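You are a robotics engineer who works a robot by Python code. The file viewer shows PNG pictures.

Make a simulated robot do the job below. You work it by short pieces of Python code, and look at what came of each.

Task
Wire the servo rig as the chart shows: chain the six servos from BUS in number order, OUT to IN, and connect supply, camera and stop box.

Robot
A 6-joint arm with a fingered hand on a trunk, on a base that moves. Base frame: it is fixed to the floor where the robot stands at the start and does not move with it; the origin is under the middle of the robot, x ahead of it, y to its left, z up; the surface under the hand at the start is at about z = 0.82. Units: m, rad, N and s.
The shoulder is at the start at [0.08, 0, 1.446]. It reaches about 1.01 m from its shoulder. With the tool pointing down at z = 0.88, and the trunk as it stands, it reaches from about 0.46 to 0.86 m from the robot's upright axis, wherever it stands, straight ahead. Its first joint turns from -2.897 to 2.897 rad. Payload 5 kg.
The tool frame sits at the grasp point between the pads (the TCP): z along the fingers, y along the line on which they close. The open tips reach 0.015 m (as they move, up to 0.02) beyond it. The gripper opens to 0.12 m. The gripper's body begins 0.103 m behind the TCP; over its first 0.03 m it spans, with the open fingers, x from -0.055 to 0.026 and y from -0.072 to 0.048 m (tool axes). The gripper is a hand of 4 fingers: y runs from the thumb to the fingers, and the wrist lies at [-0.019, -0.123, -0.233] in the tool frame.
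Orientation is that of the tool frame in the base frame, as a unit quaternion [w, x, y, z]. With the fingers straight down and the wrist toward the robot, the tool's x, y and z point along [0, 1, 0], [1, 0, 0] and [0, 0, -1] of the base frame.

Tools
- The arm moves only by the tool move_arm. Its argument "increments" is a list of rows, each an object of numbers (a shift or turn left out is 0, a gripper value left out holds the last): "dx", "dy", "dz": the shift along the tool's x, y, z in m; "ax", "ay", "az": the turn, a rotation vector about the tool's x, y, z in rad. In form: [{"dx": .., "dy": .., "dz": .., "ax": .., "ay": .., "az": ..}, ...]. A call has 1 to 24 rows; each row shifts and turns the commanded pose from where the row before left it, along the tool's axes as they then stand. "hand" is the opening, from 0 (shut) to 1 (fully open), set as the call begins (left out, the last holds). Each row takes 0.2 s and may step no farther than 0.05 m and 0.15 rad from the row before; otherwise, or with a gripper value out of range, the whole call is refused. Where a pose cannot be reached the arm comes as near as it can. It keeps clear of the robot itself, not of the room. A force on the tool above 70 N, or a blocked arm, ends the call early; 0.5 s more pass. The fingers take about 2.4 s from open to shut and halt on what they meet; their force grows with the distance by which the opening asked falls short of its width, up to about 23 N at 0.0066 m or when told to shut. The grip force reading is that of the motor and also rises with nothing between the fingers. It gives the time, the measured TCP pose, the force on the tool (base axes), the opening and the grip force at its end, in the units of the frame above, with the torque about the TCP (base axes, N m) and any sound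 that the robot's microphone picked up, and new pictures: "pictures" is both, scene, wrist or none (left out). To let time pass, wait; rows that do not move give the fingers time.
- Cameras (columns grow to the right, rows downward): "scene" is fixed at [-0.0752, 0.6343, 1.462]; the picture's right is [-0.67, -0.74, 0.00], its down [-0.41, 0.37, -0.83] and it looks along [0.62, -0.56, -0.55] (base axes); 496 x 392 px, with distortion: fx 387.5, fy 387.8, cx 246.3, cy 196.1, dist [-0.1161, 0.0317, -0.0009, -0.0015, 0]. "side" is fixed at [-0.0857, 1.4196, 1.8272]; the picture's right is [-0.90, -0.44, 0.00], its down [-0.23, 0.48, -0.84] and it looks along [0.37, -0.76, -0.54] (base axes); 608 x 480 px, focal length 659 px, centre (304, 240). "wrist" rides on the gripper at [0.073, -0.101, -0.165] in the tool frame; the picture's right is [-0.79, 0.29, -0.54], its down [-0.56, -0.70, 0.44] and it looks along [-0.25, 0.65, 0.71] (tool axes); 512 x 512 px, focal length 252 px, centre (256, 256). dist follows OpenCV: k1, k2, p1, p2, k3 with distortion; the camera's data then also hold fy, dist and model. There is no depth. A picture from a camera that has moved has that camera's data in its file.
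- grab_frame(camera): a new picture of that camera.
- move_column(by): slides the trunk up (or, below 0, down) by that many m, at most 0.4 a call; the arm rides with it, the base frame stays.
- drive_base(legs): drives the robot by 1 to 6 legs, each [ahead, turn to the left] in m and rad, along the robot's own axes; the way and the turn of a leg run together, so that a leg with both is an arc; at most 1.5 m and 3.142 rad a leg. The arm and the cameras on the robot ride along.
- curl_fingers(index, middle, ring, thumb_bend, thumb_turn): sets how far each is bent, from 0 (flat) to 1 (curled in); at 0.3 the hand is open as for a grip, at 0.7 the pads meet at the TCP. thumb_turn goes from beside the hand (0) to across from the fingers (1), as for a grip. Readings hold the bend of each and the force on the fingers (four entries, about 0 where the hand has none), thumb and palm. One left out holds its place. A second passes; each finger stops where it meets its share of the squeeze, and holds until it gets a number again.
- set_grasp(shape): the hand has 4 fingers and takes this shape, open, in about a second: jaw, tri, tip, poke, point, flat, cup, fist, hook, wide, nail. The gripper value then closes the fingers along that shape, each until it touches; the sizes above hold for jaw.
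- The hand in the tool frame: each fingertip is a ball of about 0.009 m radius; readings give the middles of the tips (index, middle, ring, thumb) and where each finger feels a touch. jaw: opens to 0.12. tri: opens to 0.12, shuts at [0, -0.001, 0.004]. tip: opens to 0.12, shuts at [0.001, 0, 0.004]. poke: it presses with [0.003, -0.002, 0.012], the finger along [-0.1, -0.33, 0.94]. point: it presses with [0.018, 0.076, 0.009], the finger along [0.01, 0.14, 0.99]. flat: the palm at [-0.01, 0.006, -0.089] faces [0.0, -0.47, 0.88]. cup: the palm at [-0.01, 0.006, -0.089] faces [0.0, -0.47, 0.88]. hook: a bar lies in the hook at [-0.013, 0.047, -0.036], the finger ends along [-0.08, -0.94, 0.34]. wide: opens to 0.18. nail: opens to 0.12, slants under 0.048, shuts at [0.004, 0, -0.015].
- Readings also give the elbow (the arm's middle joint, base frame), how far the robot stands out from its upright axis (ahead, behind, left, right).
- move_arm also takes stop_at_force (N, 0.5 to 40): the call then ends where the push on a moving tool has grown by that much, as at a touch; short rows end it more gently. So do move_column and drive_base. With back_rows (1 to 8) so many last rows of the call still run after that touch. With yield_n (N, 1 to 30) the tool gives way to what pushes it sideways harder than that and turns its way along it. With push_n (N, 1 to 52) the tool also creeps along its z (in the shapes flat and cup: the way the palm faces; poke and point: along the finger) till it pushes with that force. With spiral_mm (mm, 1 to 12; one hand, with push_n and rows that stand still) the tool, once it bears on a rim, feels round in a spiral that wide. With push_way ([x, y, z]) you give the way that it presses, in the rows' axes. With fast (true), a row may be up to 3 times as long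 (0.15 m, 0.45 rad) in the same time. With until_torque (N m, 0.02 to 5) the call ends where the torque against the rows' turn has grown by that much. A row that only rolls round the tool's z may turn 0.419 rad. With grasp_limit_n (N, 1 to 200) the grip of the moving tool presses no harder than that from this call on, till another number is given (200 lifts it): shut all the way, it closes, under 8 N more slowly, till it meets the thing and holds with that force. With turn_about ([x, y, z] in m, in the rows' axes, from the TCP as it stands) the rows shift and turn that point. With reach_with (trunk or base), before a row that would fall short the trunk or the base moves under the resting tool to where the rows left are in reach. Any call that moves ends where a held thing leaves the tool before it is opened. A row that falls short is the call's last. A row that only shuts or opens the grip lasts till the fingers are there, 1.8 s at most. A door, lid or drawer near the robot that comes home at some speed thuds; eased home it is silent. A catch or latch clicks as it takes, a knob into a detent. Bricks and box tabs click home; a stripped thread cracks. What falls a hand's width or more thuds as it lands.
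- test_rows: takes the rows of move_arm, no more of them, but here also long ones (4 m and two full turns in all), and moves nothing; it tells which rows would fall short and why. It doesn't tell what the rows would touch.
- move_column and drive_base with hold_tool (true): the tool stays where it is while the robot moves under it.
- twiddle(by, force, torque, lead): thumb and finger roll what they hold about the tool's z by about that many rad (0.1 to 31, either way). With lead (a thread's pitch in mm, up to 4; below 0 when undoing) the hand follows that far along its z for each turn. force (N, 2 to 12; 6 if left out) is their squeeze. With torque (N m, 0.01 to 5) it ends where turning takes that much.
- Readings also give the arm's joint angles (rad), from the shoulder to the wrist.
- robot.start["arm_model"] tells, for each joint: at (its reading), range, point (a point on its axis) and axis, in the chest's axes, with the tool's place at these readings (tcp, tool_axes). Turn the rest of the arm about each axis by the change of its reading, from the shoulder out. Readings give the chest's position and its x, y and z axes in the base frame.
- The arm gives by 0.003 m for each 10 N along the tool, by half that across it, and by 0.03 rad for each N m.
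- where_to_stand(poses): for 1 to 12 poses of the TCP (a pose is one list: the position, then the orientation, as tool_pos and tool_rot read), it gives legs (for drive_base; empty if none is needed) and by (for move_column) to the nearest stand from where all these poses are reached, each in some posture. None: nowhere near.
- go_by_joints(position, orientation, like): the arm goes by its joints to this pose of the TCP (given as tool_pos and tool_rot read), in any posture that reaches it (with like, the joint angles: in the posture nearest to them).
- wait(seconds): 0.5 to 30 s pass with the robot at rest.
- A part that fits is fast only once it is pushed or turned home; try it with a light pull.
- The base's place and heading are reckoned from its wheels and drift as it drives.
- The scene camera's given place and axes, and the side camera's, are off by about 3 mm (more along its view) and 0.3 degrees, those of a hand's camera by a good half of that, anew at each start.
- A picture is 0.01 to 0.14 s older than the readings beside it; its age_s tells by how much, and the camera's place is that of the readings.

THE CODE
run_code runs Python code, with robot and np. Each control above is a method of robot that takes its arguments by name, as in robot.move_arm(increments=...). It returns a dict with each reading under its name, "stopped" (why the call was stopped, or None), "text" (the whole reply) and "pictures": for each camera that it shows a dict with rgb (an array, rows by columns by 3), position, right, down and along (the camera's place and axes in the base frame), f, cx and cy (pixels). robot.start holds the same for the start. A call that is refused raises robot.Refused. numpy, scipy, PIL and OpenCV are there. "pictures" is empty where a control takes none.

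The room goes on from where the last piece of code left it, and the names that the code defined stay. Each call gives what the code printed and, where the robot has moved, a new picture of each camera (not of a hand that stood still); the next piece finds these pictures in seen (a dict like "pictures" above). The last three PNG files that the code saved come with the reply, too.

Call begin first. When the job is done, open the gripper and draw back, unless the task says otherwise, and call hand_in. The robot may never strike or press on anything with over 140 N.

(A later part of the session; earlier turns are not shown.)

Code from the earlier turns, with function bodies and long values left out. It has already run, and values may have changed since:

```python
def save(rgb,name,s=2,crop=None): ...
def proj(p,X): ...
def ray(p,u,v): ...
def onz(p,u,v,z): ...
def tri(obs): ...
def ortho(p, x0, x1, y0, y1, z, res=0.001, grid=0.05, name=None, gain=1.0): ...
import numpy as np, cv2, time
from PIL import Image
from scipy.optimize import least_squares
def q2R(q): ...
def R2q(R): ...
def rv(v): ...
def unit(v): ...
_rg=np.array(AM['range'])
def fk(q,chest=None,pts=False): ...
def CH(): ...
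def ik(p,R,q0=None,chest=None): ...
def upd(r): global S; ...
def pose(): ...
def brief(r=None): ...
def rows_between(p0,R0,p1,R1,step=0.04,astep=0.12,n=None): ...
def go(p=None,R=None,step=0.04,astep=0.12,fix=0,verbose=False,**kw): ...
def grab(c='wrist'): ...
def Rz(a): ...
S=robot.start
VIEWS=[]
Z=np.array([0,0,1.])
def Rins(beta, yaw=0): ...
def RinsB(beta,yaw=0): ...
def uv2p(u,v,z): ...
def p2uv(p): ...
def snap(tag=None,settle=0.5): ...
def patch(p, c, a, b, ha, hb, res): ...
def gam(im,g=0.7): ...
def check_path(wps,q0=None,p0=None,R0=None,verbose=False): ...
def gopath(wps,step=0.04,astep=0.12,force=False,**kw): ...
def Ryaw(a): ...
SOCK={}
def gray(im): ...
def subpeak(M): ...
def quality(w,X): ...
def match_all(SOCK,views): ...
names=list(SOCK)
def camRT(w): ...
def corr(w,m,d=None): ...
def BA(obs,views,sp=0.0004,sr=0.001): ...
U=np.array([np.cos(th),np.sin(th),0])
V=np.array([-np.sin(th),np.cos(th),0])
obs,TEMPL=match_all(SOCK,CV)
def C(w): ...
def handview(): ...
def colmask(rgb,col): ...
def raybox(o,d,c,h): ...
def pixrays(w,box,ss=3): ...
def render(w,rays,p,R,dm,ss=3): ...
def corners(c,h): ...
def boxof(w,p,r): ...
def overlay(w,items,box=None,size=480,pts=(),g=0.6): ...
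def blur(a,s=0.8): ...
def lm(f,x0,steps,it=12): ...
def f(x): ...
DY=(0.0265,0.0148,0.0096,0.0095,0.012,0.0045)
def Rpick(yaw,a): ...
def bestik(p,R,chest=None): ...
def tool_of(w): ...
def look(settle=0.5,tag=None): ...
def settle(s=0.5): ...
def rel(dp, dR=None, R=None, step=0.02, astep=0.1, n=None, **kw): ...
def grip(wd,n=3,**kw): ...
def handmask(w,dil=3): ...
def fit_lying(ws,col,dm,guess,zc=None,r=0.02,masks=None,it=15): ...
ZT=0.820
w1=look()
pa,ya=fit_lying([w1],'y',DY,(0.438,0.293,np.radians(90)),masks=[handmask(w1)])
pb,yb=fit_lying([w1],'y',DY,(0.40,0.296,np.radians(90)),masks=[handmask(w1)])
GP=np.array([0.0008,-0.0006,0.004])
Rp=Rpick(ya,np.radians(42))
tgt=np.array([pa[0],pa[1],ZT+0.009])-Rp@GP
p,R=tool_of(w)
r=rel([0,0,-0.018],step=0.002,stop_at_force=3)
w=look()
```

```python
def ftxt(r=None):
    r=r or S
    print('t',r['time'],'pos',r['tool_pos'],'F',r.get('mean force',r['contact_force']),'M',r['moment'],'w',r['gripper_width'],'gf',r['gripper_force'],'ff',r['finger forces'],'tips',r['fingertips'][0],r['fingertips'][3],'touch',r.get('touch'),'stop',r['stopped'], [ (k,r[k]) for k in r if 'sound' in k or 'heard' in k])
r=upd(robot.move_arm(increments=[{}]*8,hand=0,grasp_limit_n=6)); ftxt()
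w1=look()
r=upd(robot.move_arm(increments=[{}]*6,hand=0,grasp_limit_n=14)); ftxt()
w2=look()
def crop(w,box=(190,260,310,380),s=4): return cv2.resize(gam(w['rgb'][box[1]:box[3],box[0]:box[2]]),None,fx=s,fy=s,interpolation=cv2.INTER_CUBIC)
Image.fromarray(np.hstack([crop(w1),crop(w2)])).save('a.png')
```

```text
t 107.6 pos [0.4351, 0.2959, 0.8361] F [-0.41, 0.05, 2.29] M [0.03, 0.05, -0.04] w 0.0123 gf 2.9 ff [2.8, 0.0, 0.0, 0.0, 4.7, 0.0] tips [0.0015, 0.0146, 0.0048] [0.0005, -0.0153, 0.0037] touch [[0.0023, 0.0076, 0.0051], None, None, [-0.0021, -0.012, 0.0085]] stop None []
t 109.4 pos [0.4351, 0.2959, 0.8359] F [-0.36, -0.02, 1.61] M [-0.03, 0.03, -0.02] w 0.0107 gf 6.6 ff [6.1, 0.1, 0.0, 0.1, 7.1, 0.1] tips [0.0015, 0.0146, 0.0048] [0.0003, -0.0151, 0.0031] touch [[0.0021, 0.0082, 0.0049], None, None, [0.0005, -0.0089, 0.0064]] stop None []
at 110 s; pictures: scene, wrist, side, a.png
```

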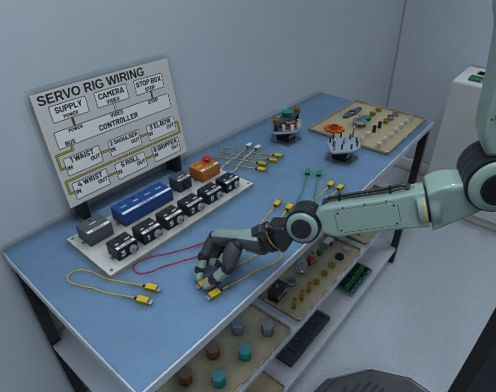

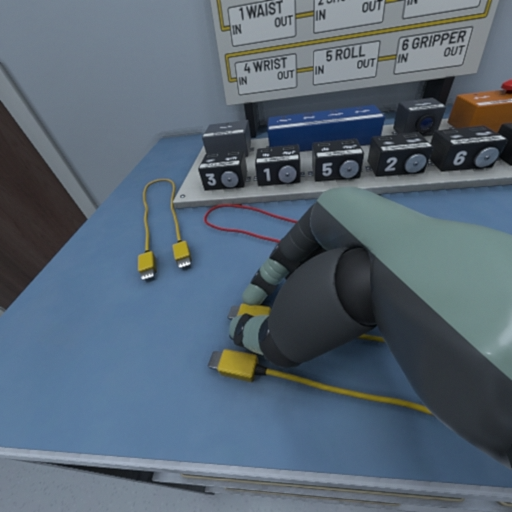

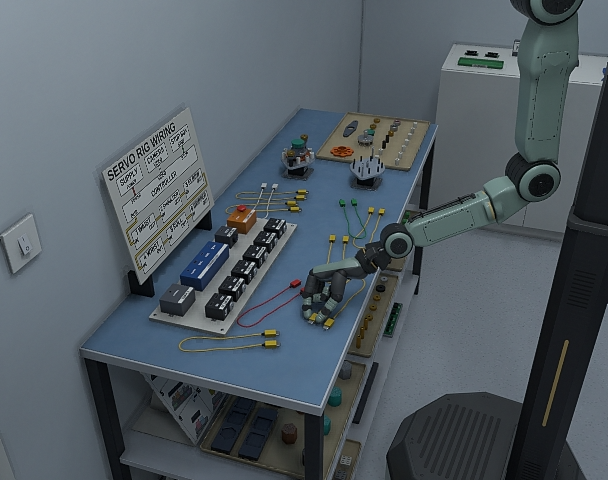

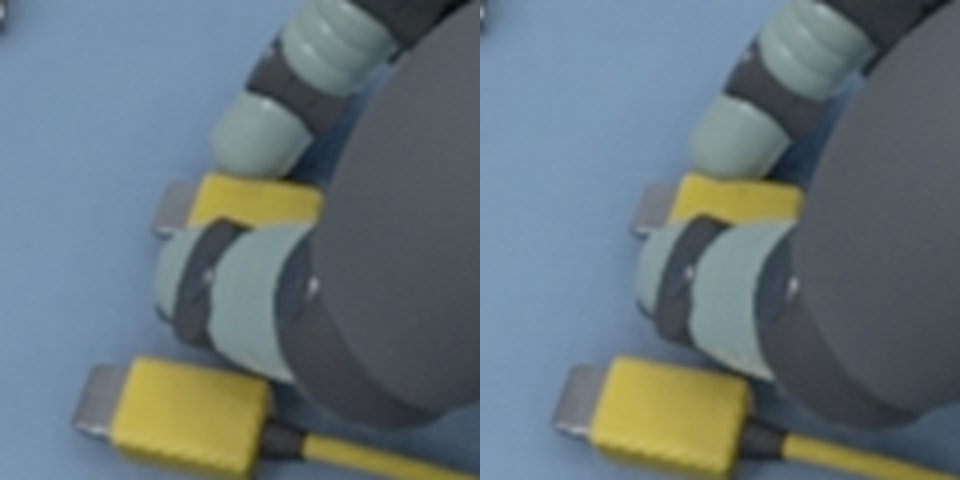

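```python
r=rel([0,0,0.008],step=0.002); ftxt(); w1=look()
r=upd(robot.move_arm(increments=[{}]*6,hand=0,grasp_limit_n=200)); ftxt(); w2=look()
r=rel([0,0,0.04],step=0.008); ftxt(); w3=look()
Image.fromarray(np.hstack([crop(w1),crop(w2),crop(w3)])).save('a.png')
```

```text
t 111.0 pos [0.4352, 0.2964, 0.8435] F [-0.4, 0.0, 0.2] M [-0.02, -0.02, 0.01] w 0.0106 gf 6.5 ff [6.0, 0.1, 0.0, 0.1, 6.2, 0.0] tips [0.0015, 0.0146, 0.0048] [0.0003, -0.0151, 0.0031] touch [[0.0013, 0.009, 0.0055], None, None, [-0.0002, -0.0077, 0.0043]] stop None []
t 112.8 pos [0.4352, 0.2964, 0.8431] F [-0.11, 0.04, -0.06] M [-0.01, -0.01, -0.02] w 0.0089 gf 10.4 ff [10.6, 0.0, 0.1, 0.0, 10.4, 0.0] tips [0.0024, 0.014, 0.005] [0.001, -0.0148, 0.0037] touch [[0.0009, 0.0081, 0.0054], None, None, [0.0, -0.0077, 0.0049]] stop None []
t 114.7 pos [0.4339, 0.2952, 0.8816] F [0.3, -0.2, -0.1] M [0.0, -0.02, 0.0] w 0.0089 gf 10.3 ff [10.6, 0.0, 0.1, 0.1, 10.5, 0.0] tips [0.0024, 0.014, 0.005] [0.001, -0.0148, 0.0037] touch [[0.0004, 0.0083, 0.005], None, None, [0.0002, -0.0087, 0.0047]] stop None []
at 115 s; pictures: scene, wrist, side, a.png
```

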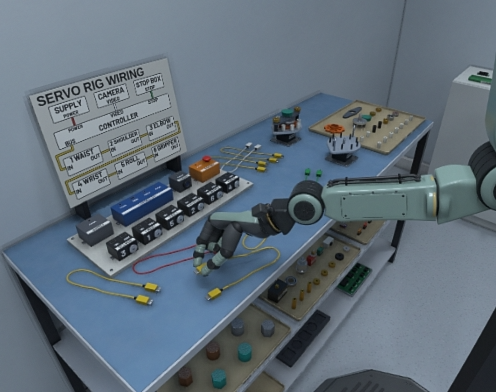

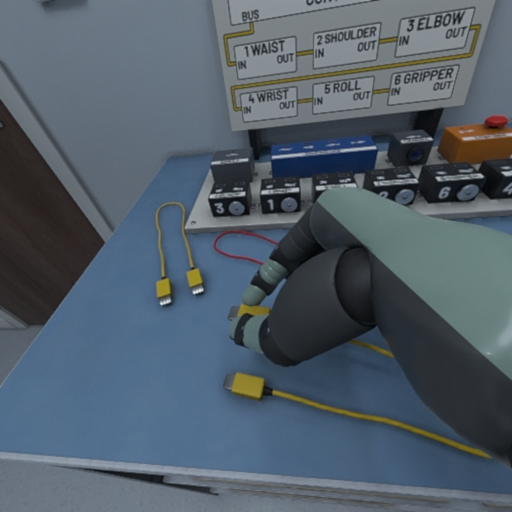

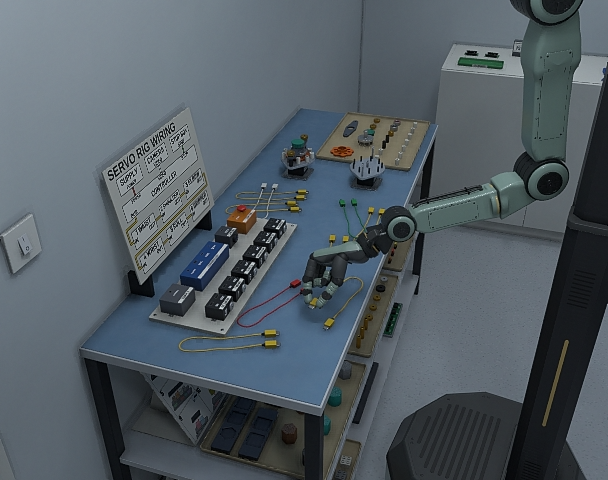

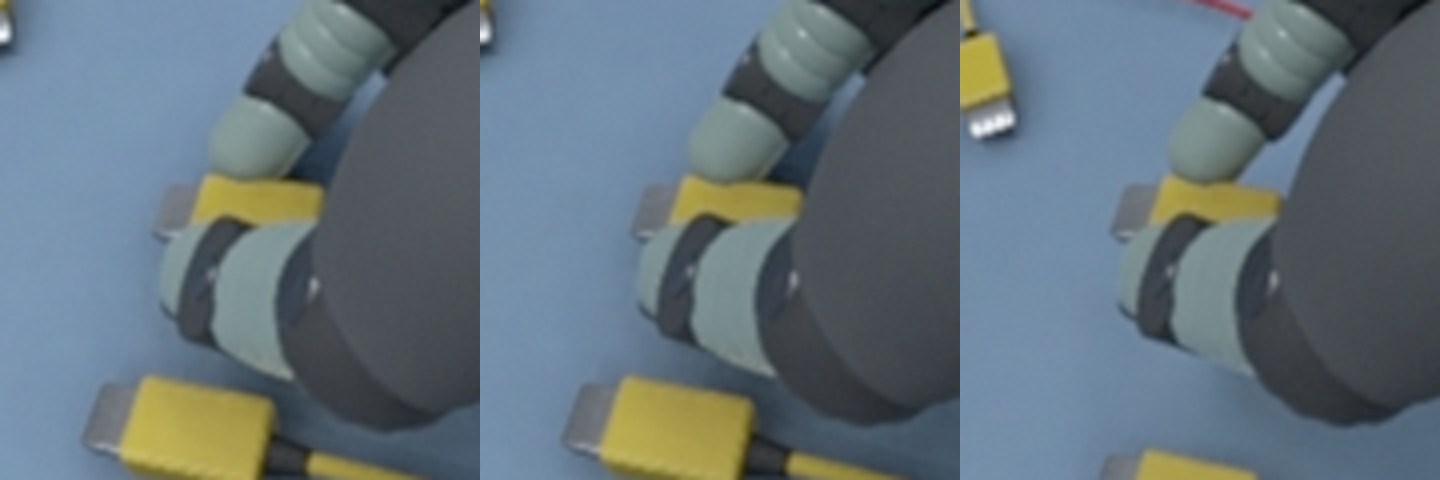

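```python
# plug pose in the tool frame, from the pick
p_t=np.array([0.4358,0.2958,0.8360]); 
Rplug=Rz(ya); HP=Rp.T@(pa-p_t); HR=Rp.T@Rplug; print(HP,HR)
Ri=Rins(np.radians(48))
print(check_path([((0.50,0.29,0.93),Rp),((0.57,0.31,0.94),Ri),(SOCK['1IN']+Z*0.04,Ri)],verbose=True))
gopath([((0.50,0.29,0.93),Rp),((0.57,0.31,0.94),Ri)],step=0.02,astep=0.07); w4=look(); ftxt()
Image.fromarray(np.hstack([crop(w3),crop(w4)])).save('a.png')
def zoom(name='b.png',s=3):
    a=grab('scene'); b=grab('side')
    A=cv2.resize(gam(a['rgb'][120:330,50:360],0.8),None,fx=s,fy=s,interpolation=cv2.INTER_CUBIC)
    B=cv2.resize(gam(b['rgb'][170:380,140:400],0.8),None,fx=s,fy=s,interpolation=cv2.INTER_CUBIC)
    Image.fromarray(np.hstack([A,B])).save(name)
zoom()
```

```text
[-0.0059  0.0004  0.0097] [[ 0.7431 -0.      0.6691]
 [-0.     -1.      0.    ]
 [ 0.6691 -0.     -0.7431]]
   [-0.44 -0.16  0.    1.68  0.28 -0.61  0.63] 0.0
   [-0.45  0.02  0.    1.56  0.62 -0.72 -1.83] 0.0
   [-0.38  0.29  0.    1.1   0.83 -0.63 -2.11] 0.0
(1.7581444405678343e-08, np.float64(0.176436724574643), np.float64(1.0239100580887885), array([-0.3834,  0.2893,  0.    ,  1.099 ,  0.8345, -0.6272, -2.1135]))
t 124.2 pos [0.572, 0.3103, 0.9409] F [0.13, -0.02, -0.33] M [-0.01, 0.0, 0.0] w 0.0082 gf 10.0 ff [9.9, 0.0, 0.0, 0.0, 9.7, 0.0] tips [0.0024, 0.014, 0.005] [0.0015, -0.0144, 0.0043] touch [[0.0025, 0.0084, 0.0048], None, None, [0.0007, -0.0077, 0.0048]] stop None []
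at 124 s; pictures: scene, wrist, side, a.png, b.png
```

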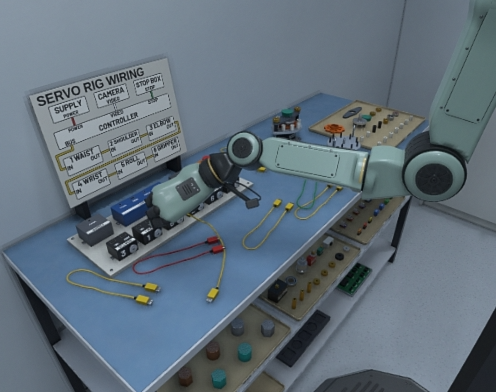

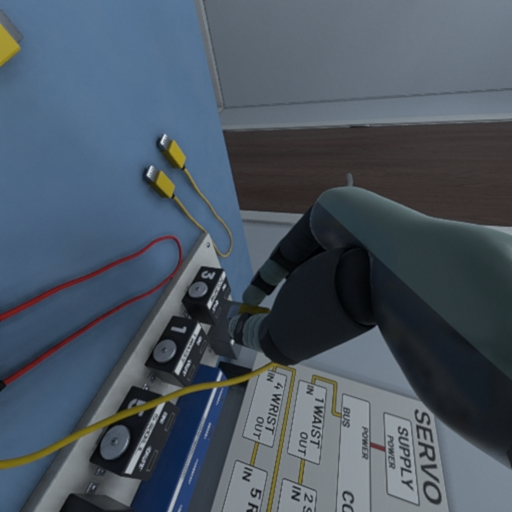

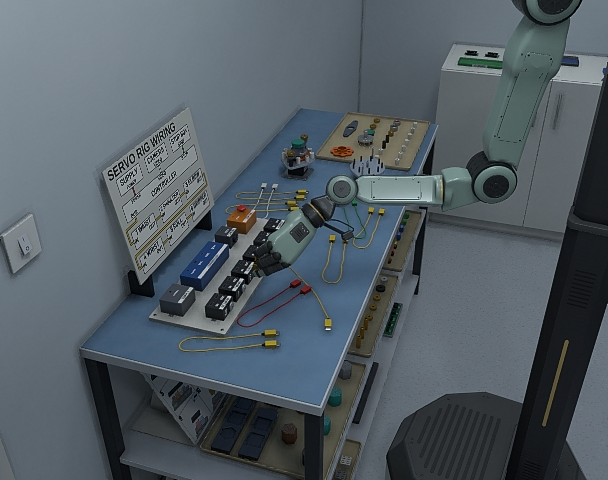

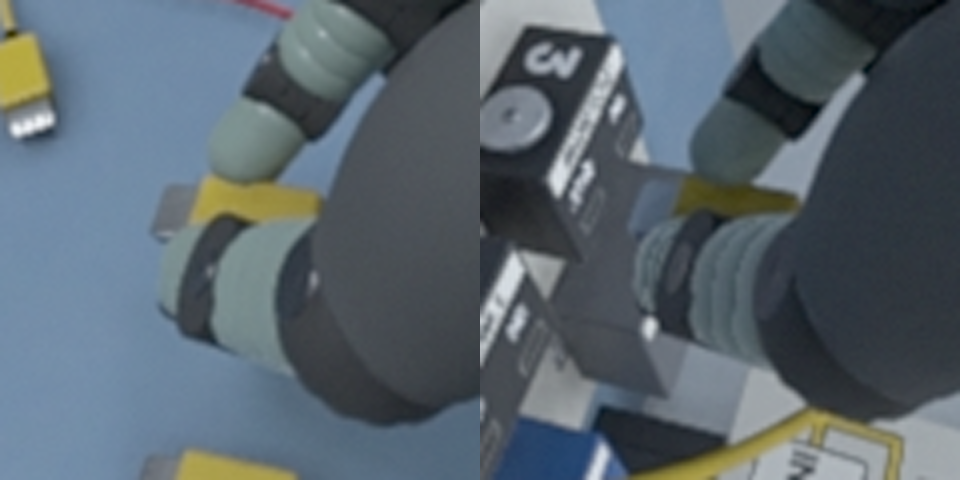

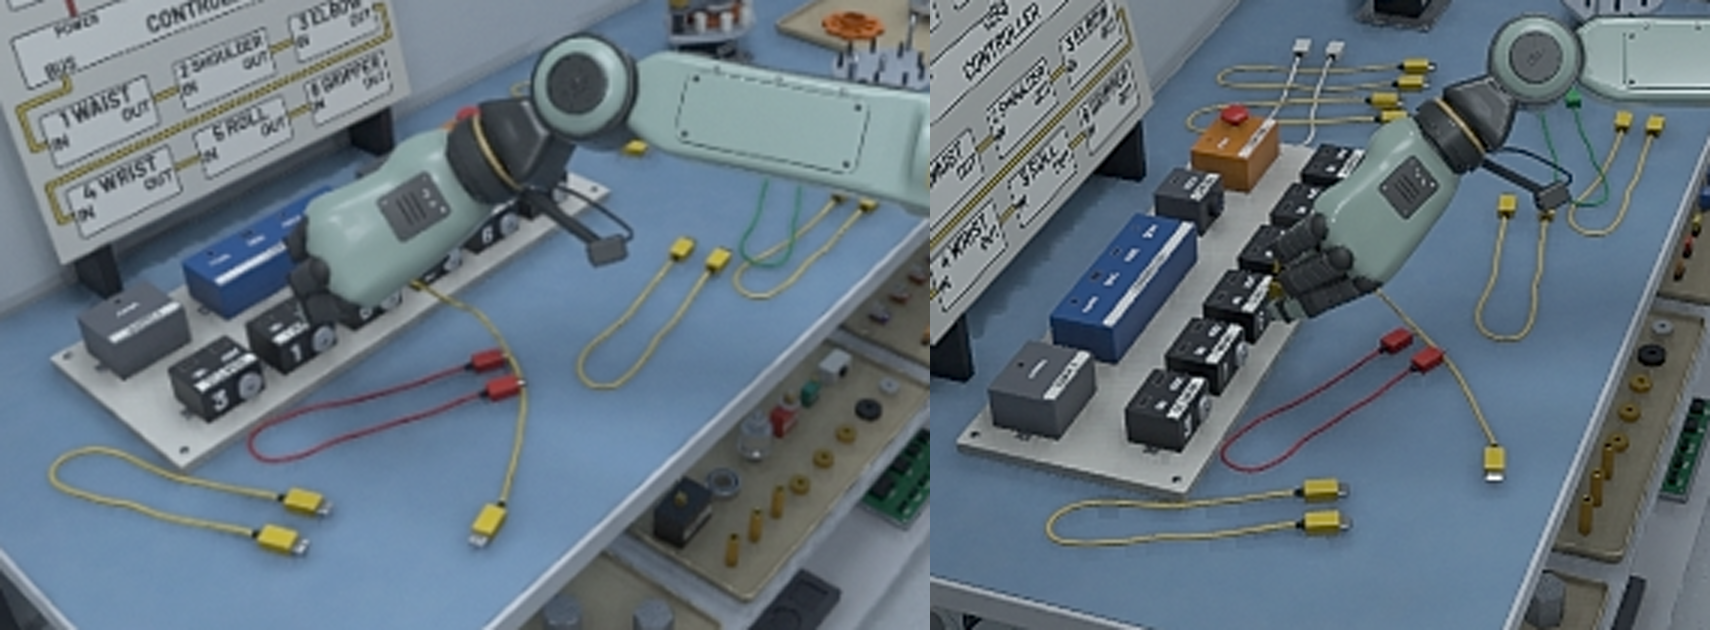

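```python
def held(w,hp=None,hr=None):
    p,R=tool_of(w); return p+R@(HP if hp is None else hp),R@(HR if hr is None else hr)
BX=(218,285,288,345)
def ovh(w,hp=None,hr=None,dm=None,size=520,box=None):
    p,R=tool_of(w); return overlay(w,[held(w,hp,hr)+(dm or DY,)],box or BX,size,pts=[p+R@np.array(S['fingertips'][i]) for i in (0,3)],g=0.55)
wpre=C(VIEWS[-7])
Image.fromarray(np.hstack([ovh(wpre),ovh(w3),ovh(w4)])[:450]).save('a.png')
print([v['tool'][0] for v in VIEWS[-8:]])
```

```text
[array([0.4394, 0.2917, 0.8436]), array([0.4354, 0.2961, 0.8365]), array([0.4351, 0.2959, 0.8361]), array([0.4351, 0.2959, 0.8359]), array([0.4351, 0.2964, 0.8431]), array([0.4352, 0.2964, 0.8431]), array([0.4343, 0.2954, 0.8814]), array([0.572 , 0.3103, 0.9409])]
at 124 s; pictures: a.png
```

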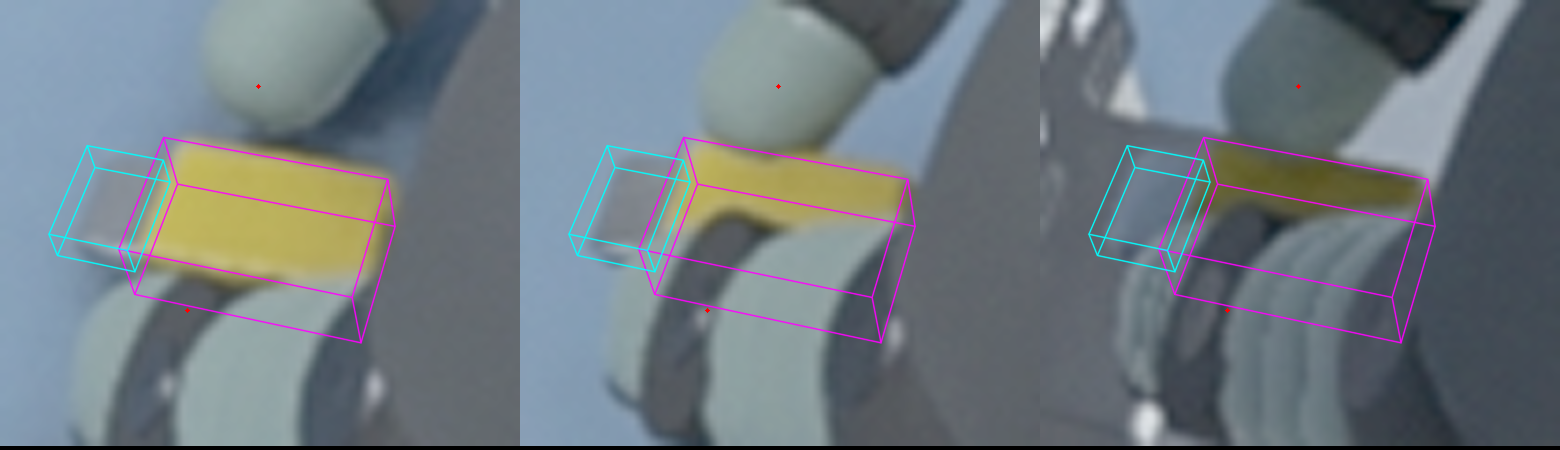

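```python
lib5=r'''
def sdpoly(pts,G):
    h=cv2.convexHull(pts.astype(np.float32),returnPoints=False)[:,0]; Pp=pts[h]; Q=np.roll(Pp,-1,0); E=Q-Pp
    Dd=G[:,:,None,:]-Pp
    t=np.clip((Dd*E).sum(-1)/((E*E).sum(-1)+1e-12),0,1)
    d=np.sqrt(((Dd-t[...,None]*E)**2).sum(-1)).min(-1)
    cr=E[:,0]*Dd[...,1]-E[:,1]*Dd[...,0]
    ins=(cr>=0).all(-1)|(cr<=0).all(-1)
    return np.where(ins,-d,d)
def grid(box):
    x,y=np.meshgrid(np.arange(box[0],box[2]),np.arange(box[1],box[3])); return np.stack([x,y],-1).astype(float)
_sph=np.array([[a,b,c] for a in(-1,0,1) for b in(-1,0,1) for c in(-1,0,1) if (a,b,c)!=(0,0,0)],float); _sph/=np.linalg.norm(_sph,axis=1)[:,None]
def rboxpts(c,h,r): return (corners(np.asarray(c,float),np.asarray(h)-r)[:,None,:]+_sph*r).reshape(-1,3)
def soft(sd,s=0.6): return 1/(1+np.exp(np.clip(sd*1.7/s,-30,30)))
def sil(w,G,p,R,dm,r=0.0012,s=0.6):
    L,W,T,bl,bw,bt=dm
    mb=soft(sdpoly(proj(w,rboxpts([0,0,0],np.array([L,W,T])/2,r)@R.T+p),G),s)
    a=corners(np.array([L/2+(bl-0.002)/2,0,0]),np.array([bl-0.002,bw,bt])/2); b=corners(np.array([L/2+bl,0,0]),np.array([0,bw-0.0015,bt-0.002])/2)
    mt=soft(sdpoly(proj(w,np.vstack([a,b])@R.T+p),G),s)
    if (R.T@(w['position']-p))[0]>L/2: return mb*(1-mt),mt
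    return mb,mt*(1-mb)
def chroma(rgb,col):
    f=rgb.astype(np.float32); R,G,B=f[...,0],f[...,1],f[...,2]
    return {'y':(R+G)/2-B,'r':R-(G+B)/2,'g':G-(R+B)/2,'w':R}[col]
def linmask(rgb,col):
    # colour fraction, with the local plug colour and local background found by max and min filters
    c=chroma(rgb,col); k=np.ones((5,5),np.uint8)
    hi=cv2.dilate(c,k); lo=cv2.erode(c,k); hard=colmask(rgb,col)
    fr=(c-lo)/np.maximum(hi-lo,1)
    edge=(cv2.dilate(hard,k)>0.8)&(cv2.erode(hard,k)<0.2)
    return np.where(edge,np.where(cv2.erode(hard,np.ones((3,3),np.uint8))>0.9,1,fr),hard).astype(np.float32)
'''
exec(lib5)
print([(i,v['tag'],v['tool'][0].round(3)) for i,v in enumerate(VIEWS) if i>=25])
use=[(25,0),(25,1),(26,0),(26,1),(27,0),(27,1),(28,3),(29,2),(29,3),(30,3),(31,3),(34,3),(36,3),(29,0),(29,1),(31,0),(31,1)]
ini=np.array([[0.4855,0.4239,-2.5829],[0.5043,0.3911,-2.5933],[pa[0],pa[1],ya],[pb[0],pb[1],yb]])
vid=sorted(set(k for k,j in use)); dat=[]
for k,j in use:
    w=C(VIEWS[k]); bx=boxof(w,np.r_[ini[j,:2],0.825],0.014); M=linmask(w['rgb'],'y')
    dat.append((vid.index(k),j,w,grid(bx),M[bx[1]:bx[3],bx[0]:bx[2]],bx))
def f(x):
    L,W,T,zc=x[:4]; out=[x[16:]/0.0007*0.7]
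    for k,j,w,G,M,bx in dat:
        px,py,ya_=x[4+3*j:7+3*j]
        mb,mt=sil(w,G,np.array([px,py,zc])+x[16+3*k:19+3*k],Rz(ya_),(L,W,T,0.0085,0.012,0.0045))
        out.append((mb-M).ravel())
    return np.concatenate(out)
t0=time.time()
x,r=lm(f,np.r_[0.027,0.0155,0.0105,0.825,ini.ravel(),np.zeros(3*len(vid))],[1e-4]*4+[1e-4,1e-4,0.01]*4+[1e-4]*(3*len(vid)),it=10)
print(x,time.time()-t0)
D2=(x[0],x[1],x[2],0.0085,0.012,0.0045)
ims=[overlay(w,[(np.r_[x[4+3*j:6+3*j],x[3]]+x[16+3*k:19+3*k],Rz(x[6+3*j]),D2)],size=330) for k,j,w,G,M,bx in dat[:15]]
Image.fromarray(np.vstack([np.hstack(ims[i:i+5]) for i in (0,5,10)])).save('a.png')
```

```text
[(25, 'plug', array([0.553, 0.398, 0.932])), (26, 'plug', array([0.557, 0.422, 0.884])), (27, 'plug', array([0.576, 0.444, 0.86 ])), (28, None, array([0.438, 0.29 , 0.946])), (29, None, array([0.462, 0.246, 0.871])), (30, None, array([0.439, 0.292, 0.844])), (31, None, array([0.435, 0.296, 0.836])), (32, None, array([0.435, 0.296, 0.836])), (33, None, array([0.435, 0.296, 0.836])), (34, None, array([0.435, 0.296, 0.843])), (35, None, array([0.435, 0.296, 0.843])), (36, None, array([0.434, 0.295, 0.881])), (37, None, array([0.572, 0.31 , 0.941]))]
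[ 0.0243  0.0145  0.0113  0.8273  0.4844  0.4218 -2.6027  0.5029  0.3899 -2.5887  0.4351  0.2952  1.5041  0.397   0.2984  1.5011  0.0007  0.0008  0.001
 -0.0012 -0.0005  0.     -0.0007 -0.0014 -0.0012  0.0018 -0.0007  0.0002  0.0013  0.0021 -0.0004  0.0011 -0.0003 -0.0001 -0.0008  0.0002  0.0012 -0.0016
  0.0003 -0.0005 -0.0007 -0.0006 -0.0002] 180.91367435455322
at 124 s; pictures: a.png
```

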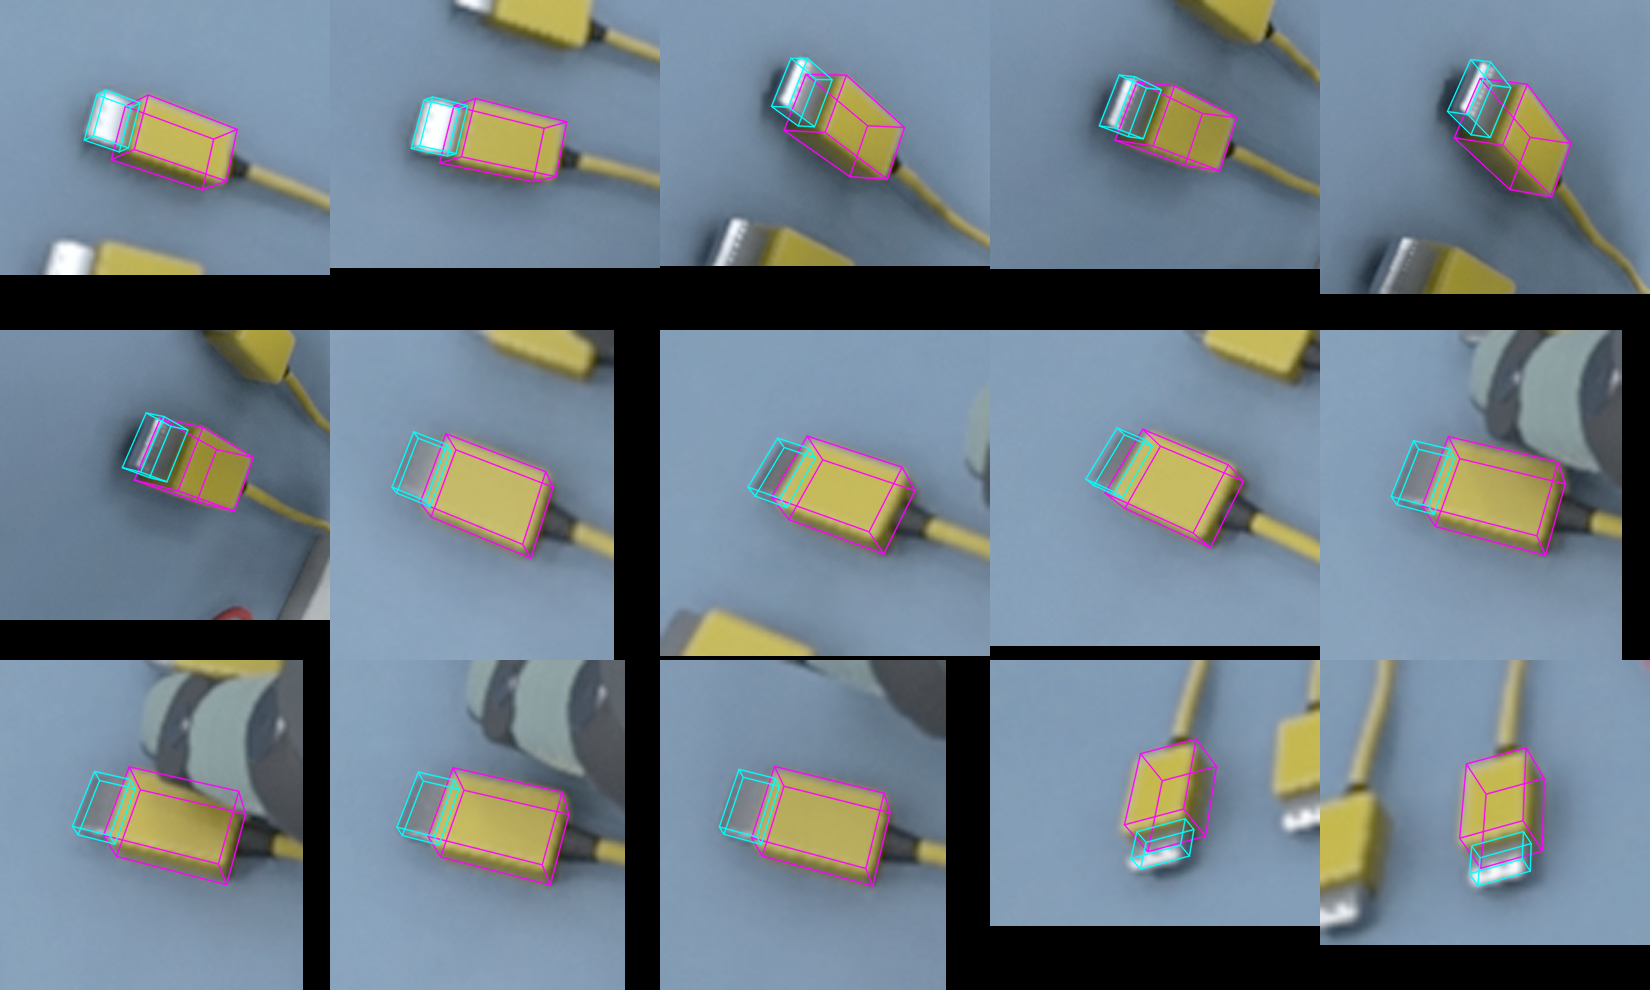

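```python
lib6=r'''
_sph=np.array([[1,0,0],[-1,0,0],[0,1,0],[0,-1,0],[0,0,1],[0,0,-1]],float)
def sdpoly(pts,G):
    h=cv2.convexHull(pts.astype(np.float32),returnPoints=False)[:,0]; Pp=pts[h]; E=np.roll(Pp,-1,0)-Pp
    ln=np.linalg.norm(E,axis=1); k=ln>1e-6; Pp=Pp[k]; N=np.stack([E[k,1],-E[k,0]],1)/ln[k,None]
    c=Pp.mean(0); N*=np.sign(((Pp-c)*N).sum(1))[:,None]
    return (G@N.T-(Pp*N).sum(1)).max(-1)
def rigfix(w,names_=None,minq=0.45,verbose=False):
    # correct the camera's place by the sockets that it sees
    ob=[]
    for n in (names_ or names):
        X=SOCK[n]; q=quality(w,X)
        if q<minq: continue
        G=gray(patch(w,X-U*0.007,U,V,0.019,0.016,0.0002)); T=TEMPL[n]
        Mm=cv2.matchTemplate(cv2.GaussianBlur(G,(0,0),1),cv2.GaussianBlur(T,(0,0),2.0),cv2.TM_CCOEFF_NORMED)
        i,j,s=subpeak(Mm)
        if s>0.72:
            Xo=X-U*(i-(Mm.shape[0]-1)/2)*0.0002-V*(j-(Mm.shape[1]-1)/2)*0.0002
            ob.append((n,proj(w,Xo),s))
    if not ob: 
        if verbose: print('rigfix: none')
        return w,0
    Xs=np.array([SOCK[o[0]] for o in ob]); px=np.array([o[1] for o in ob])
    def f(d):
        o=dict(w); o['position']=w['position']+d
        return np.r_[((proj(o,Xs)-px)/0.15).ravel(),d/0.001]
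    r=least_squares(f,np.zeros(3),loss='soft_l1',x_scale=0.001)
    o=dict(w); o['position']=w['position']+r.x
    if verbose: print('rigfix',[(a[0],round(float(a[2]),2)) for a in ob],(r.x*1000).round(2),(np.abs(r.fun[:-3]).max()*0.15).round(2))
    return o,len(ob)
def sockpts(n):
    X=SOCK[n]; a,b=(0.0026,0.0063)
    if n in('cV','camV'): a,b=(0.0016,0.0045)
    if n in('supP','cP','cS','boxS'):
        r=0.003 if 'P' in n else 0.002
        return [X+r*(U*np.cos(t)+V*np.sin(t)) for t in np.arange(8)*np.pi/4]
    return [X+U*i*a+V*j*b for i in(-1,1) for j in(-1,1)]
def ovs(w,n,hp=None,hr=None,dm=None,size=700,box=(195,275,285,355)):
    return overlay(w,[held(w,hp,hr)+(dm or DY,)],box,size,pts=sockpts(n) if n else (),g=0.5)
'''
exec(lib6)
DY=(0.0255,0.0156,0.012,0.008,0.012,0.0045); ZT=0.821
pa2=np.array([0.4351,0.2952,0.827]); ya2=1.5041
# in-hand start from the picture just before closing
wpre=C(VIEWS[31]); pa3,ya3=fit_lying([wpre],'y',(0.0255,0.0156,0.012,0.008,0.012,0.0045),(0.4351,0.2952,1.504),masks=[None])
p_,R_=tool_of(wpre); print(pa3,ya3,R_.T@(pa3-p_))
HP=R_.T@(pa3-p_); HR=R_.T@Rz(ya2)
tip_t=HP+HR[:,0]*(DY[0]/2+DY[3])
gopath([(SOCK['1IN']+Z*0.012-Ri@tip_t+Z*0.02,Ri)],step=0.015); settle()
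gopath([(SOCK['1IN']+Z*0.008-Ri@tip_t,Ri)],step=0.01); w5=look(); ftxt()
w5,_=rigfix(w5,verbose=True)
Image.fromarray(np.hstack([ovs(w5,'1IN'),crop(w5,(195,275,285,365),700/90)])).save('a.png')
```

```text
[0.4404 0.2964 0.827 ] 1.6886447691728825 [-0.0051  0.0024  0.0075]
t 128.2 pos [0.659, 0.322, 0.8935] F [0.01, -0.05, -0.17] M [-0.03, 0.0, -0.02] w 0.0088 gf 10.4 ff [11.0, 0.1, 0.0, 0.0, 10.2, 0.1] tips [0.0033, 0.0142, 0.0052] [-0.0006, -0.0157, 0.0027] touch [[0.0018, 0.0079, 0.0051], None, None, [-0.0012, -0.0082, 0.0061]] stop None []
rigfix [('1OUT', 0.81), ('5OUT', 0.9)] [-0.47 -0.97  0.05] 0.09
at 128 s; pictures: scene, wrist, side, a.png
```

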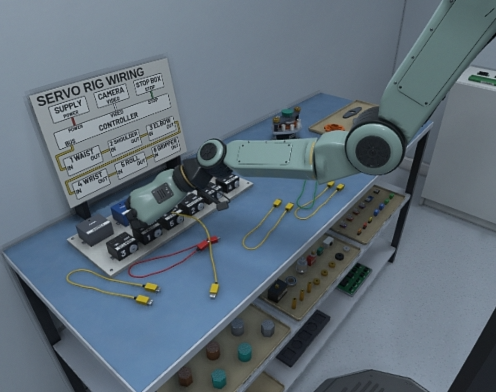

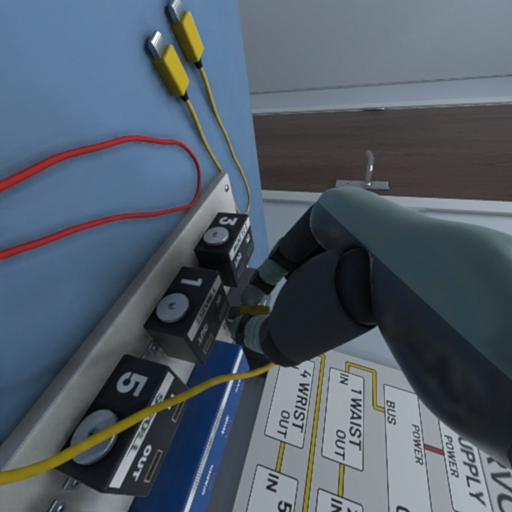

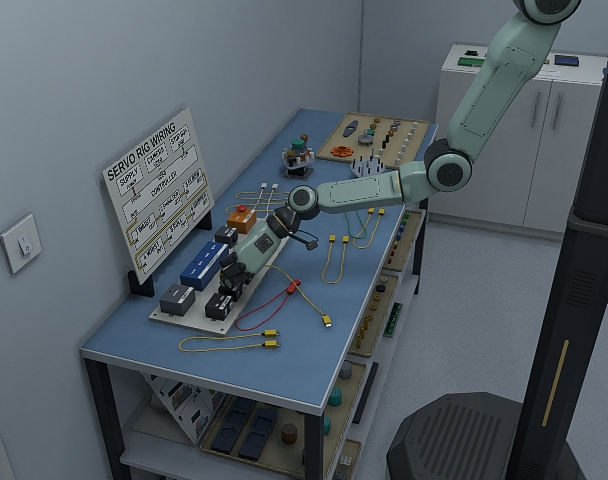

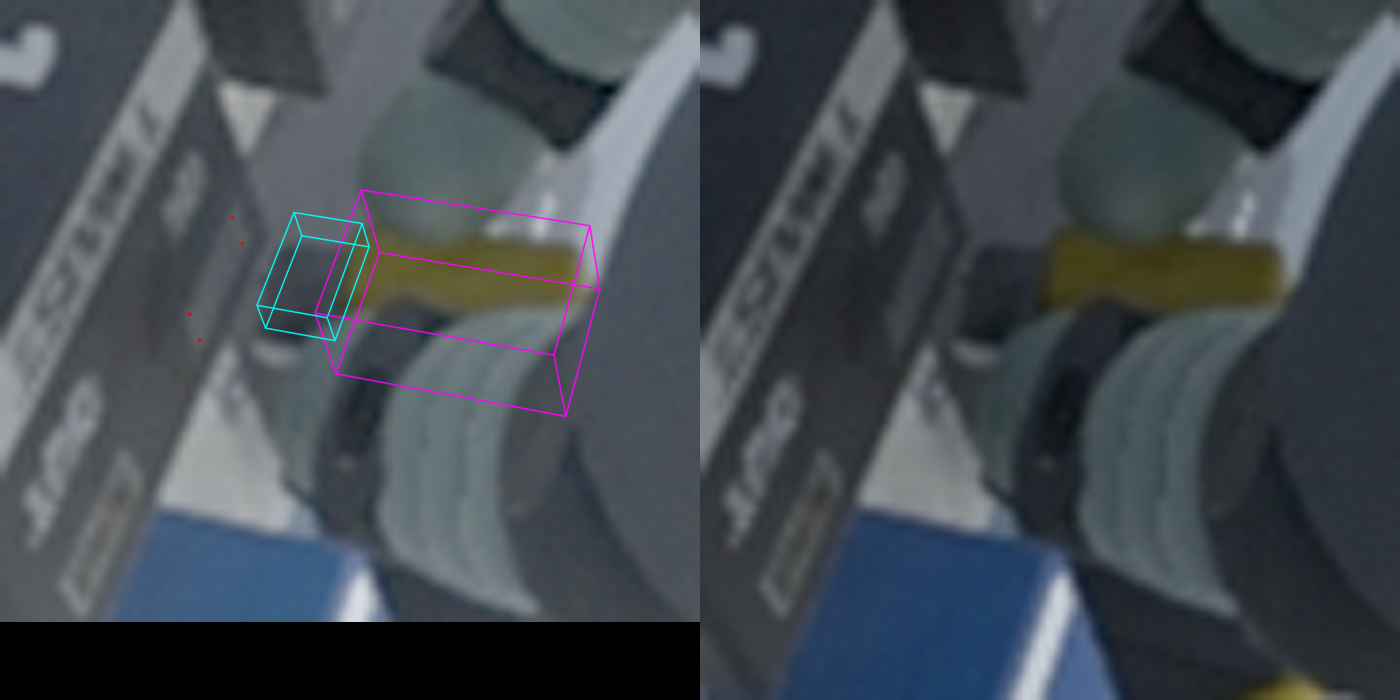

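```python
lib7=r'''
def validmask(w,col='y'):
    ok=np.zeros((512,512),np.uint8)
    cv2.fillPoly(ok,[np.array([[200,280],[276,280],[270,305],[268,313],[252,313],[247,311],[241,314],[234,317],[229,324],[226,335],[226,345],[200,345]])],1)
    p,R=tool_of(w); c=proj(w,p+R@np.array([0.002,0.0142,0.005]))
    cv2.circle(ok,(int(round(c[0])),int(round(c[1]))),11,0,-1)
    return ok.astype(np.float32)
def inhand(w,hp0,hr0,dm=None,col='y',sig=(0.003,0.0005,0.0007,0.03,0.06,0.12),ok=None,verbose=True):
    # x: shift along plug x,y,z; turns about plug x,y,z at the grip point
    dm=dm or DY
    bx=(205,285,280,340); G=grid(bx); M=linmask(w['rgb'],col)[bx[1]:bx[3],bx[0]:bx[2]]
    ok=(validmask(w) if ok is None else ok)[bx[1]:bx[3],bx[0]:bx[2]]
    p,R=tool_of(w); sig=np.array(sig)
    def mk(x):
        dR=hr0@rv(x[3:])@hr0.T
        return GP+dR@(hp0-GP)+hr0@x[:3], dR@hr0
    def f(x,s):
        hp,hr=mk(x); mb,mt=sil(w,G,p+R@hp,R@hr,dm,r=0.001)
        e=(mb-M)*ok
        return np.r_[(blur(e.astype(np.float32),s) if s else e).ravel()/0.3,x/sig]
    x=np.zeros(6)
    for s in (2,0): x,r=lm(lambda x:f(x,s),x,[1e-4]*3+[0.01]*3,15)
    if verbose: print('inhand mm',(x[:3]*1000).round(2),'deg',np.degrees(x[3:]).round(1),'cost %.0f'%(r@r))
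    return mk(x)
'''
exec(lib7)
HR0=Rp.T@Rz(ya); HP0=GP+HR0@np.array([0.0005,0,-0.0062]); print(HP0)
ims=[]
for w in (C(VIEWS[34]),w3,w4,w5):
    hp,hr=inhand(w,HP0,HR0); ims.append(ovh(w,hp,hr,size=420))
Image.fromarray(np.hstack(ims)[:370]).save('a.png')
```

```text
[-0.003  -0.0006  0.0089]
inhand mm [-4.02 -0.31  0.17] deg [-0.7  1.1  5.3] cost 50
inhand mm [-4.01  0.32 -0.48] deg [-0.  -2.2  4.8] cost 70
inhand mm [-4.72  0.54 -0.72] deg [ 0.1 -8.4  6.1] cost 217
inhand mm [-4.61  0.11 -0.23] deg [-0.2 -2.7  9. ] cost 97
at 128 s; pictures: a.png
```

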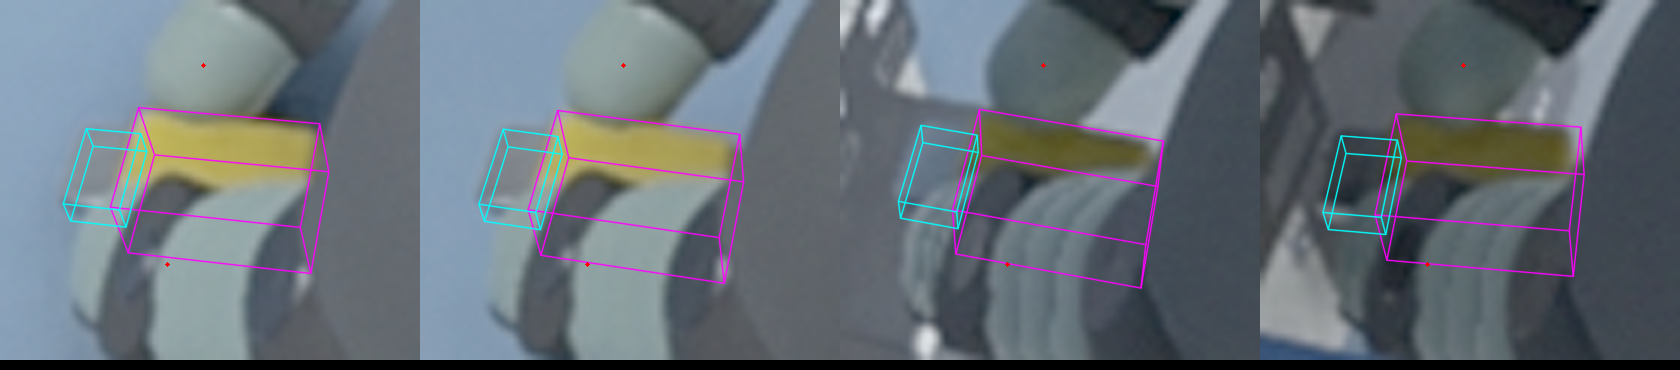

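```python
def omap(name='b.png',cam='scene',x0=0.33,x1=0.95,y0=-0.35,y1=0.58,res=0.0008,z=0.827):
    s=grab(cam); ortho(s,x0,x1,y0,y1,z,res,name=name,gain=1.3); return s
p,R=pose()
Rq=Rpick(np.radians(90),np.radians(42))
gopath([(p+Z*0.035,Ri),((0.57,0.31,0.93),Ri),((0.48,0.33,0.89),Rq)],step=0.02,astep=0.07); w=look(); ftxt()
s=omap()
```

```text
STOPPED stopped in row 14: the held thing left the tool; the commanded pose is now the measured one
Traceback (most recent call last):
  File "code33", line 6, in <module>
    gopath([(p+Z*0.035,Ri),((0.57,0.31,0.93),Ri),((0.48,0.33,0.89),Rq)],step=0.02,astep=0.07); w=look(); ftxt()
    ~~~~~~^^^^^^^^^^^^^^^^^^^^^^^^^^^^^^^^^^^^^^^^^^^^^^^^^^^^^^^^^^^^^^^^^^^^^^^^^^^^^^^^^^^
RuntimeError: stopped
at 131 s; pictures: scene, wrist, side
```

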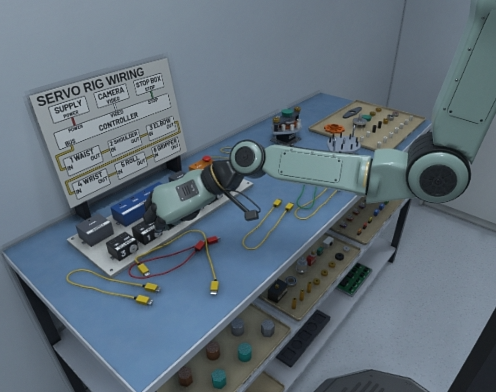

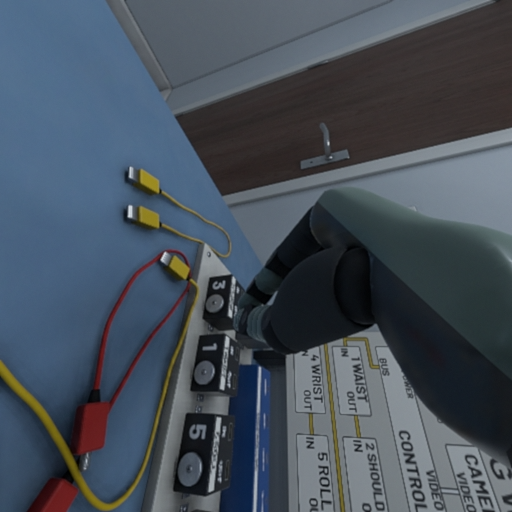

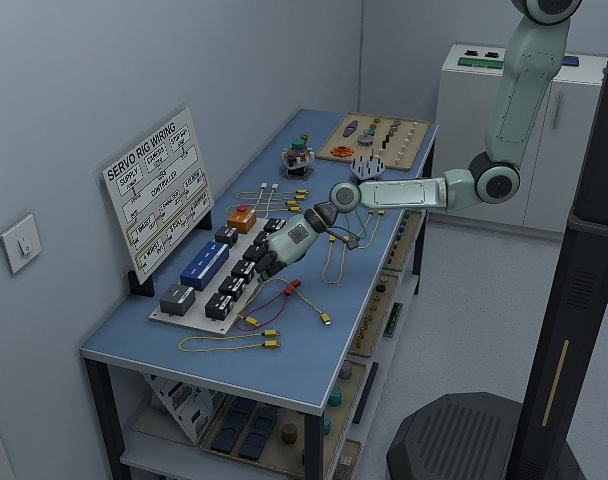

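```python
print(S['text'][-400:])
MISHAPS=['yellow plug slipped from tip pinch, fell ~10 cm on table (t=131)']
p,R=pose()
gopath([(p+Z*0.05,R),((0.52,0.25,0.97),Ryaw(np.radians(20)))]); w=look(); brief()
save(gam(w['rgb']),'a.png',2)
zoom('b.png')
```

```text
]
joints allow a turn about the tool's z of: [0.349, -2.443]
trunk travel left (down, up): [-0.834, 0.006]
robot x, y, heading: [0.0026, -0.0001, -0.0]
stands out: [0.584, 0.296, 0.36, 0.338]
chest position: [0.0009, -0.0, 1.5536]
chest axes: [[1.0, 0.0, -0.0003], [0.0, 1.0, -0.0002], [0.0003, 0.0002, 1.0]]
stopped in row 14: the held thing left the tool; the commanded pose is now the measured one
t 134.8 pos [0.5199, 0.2496, 0.9687] F [-0.2, 0.6, -0.1] M [0.02, 0.0, -0.02] w 0.0 gf 23.2 ff [0.0, 0.0, 0.1, 0.0, 0.0, 0.0] q [-0.475, 0.016, 0.0, 1.829, 0.007, -1.203, -0.012] stop None
at 135 s; pictures: scene, wrist, side, a.png, b.png
```

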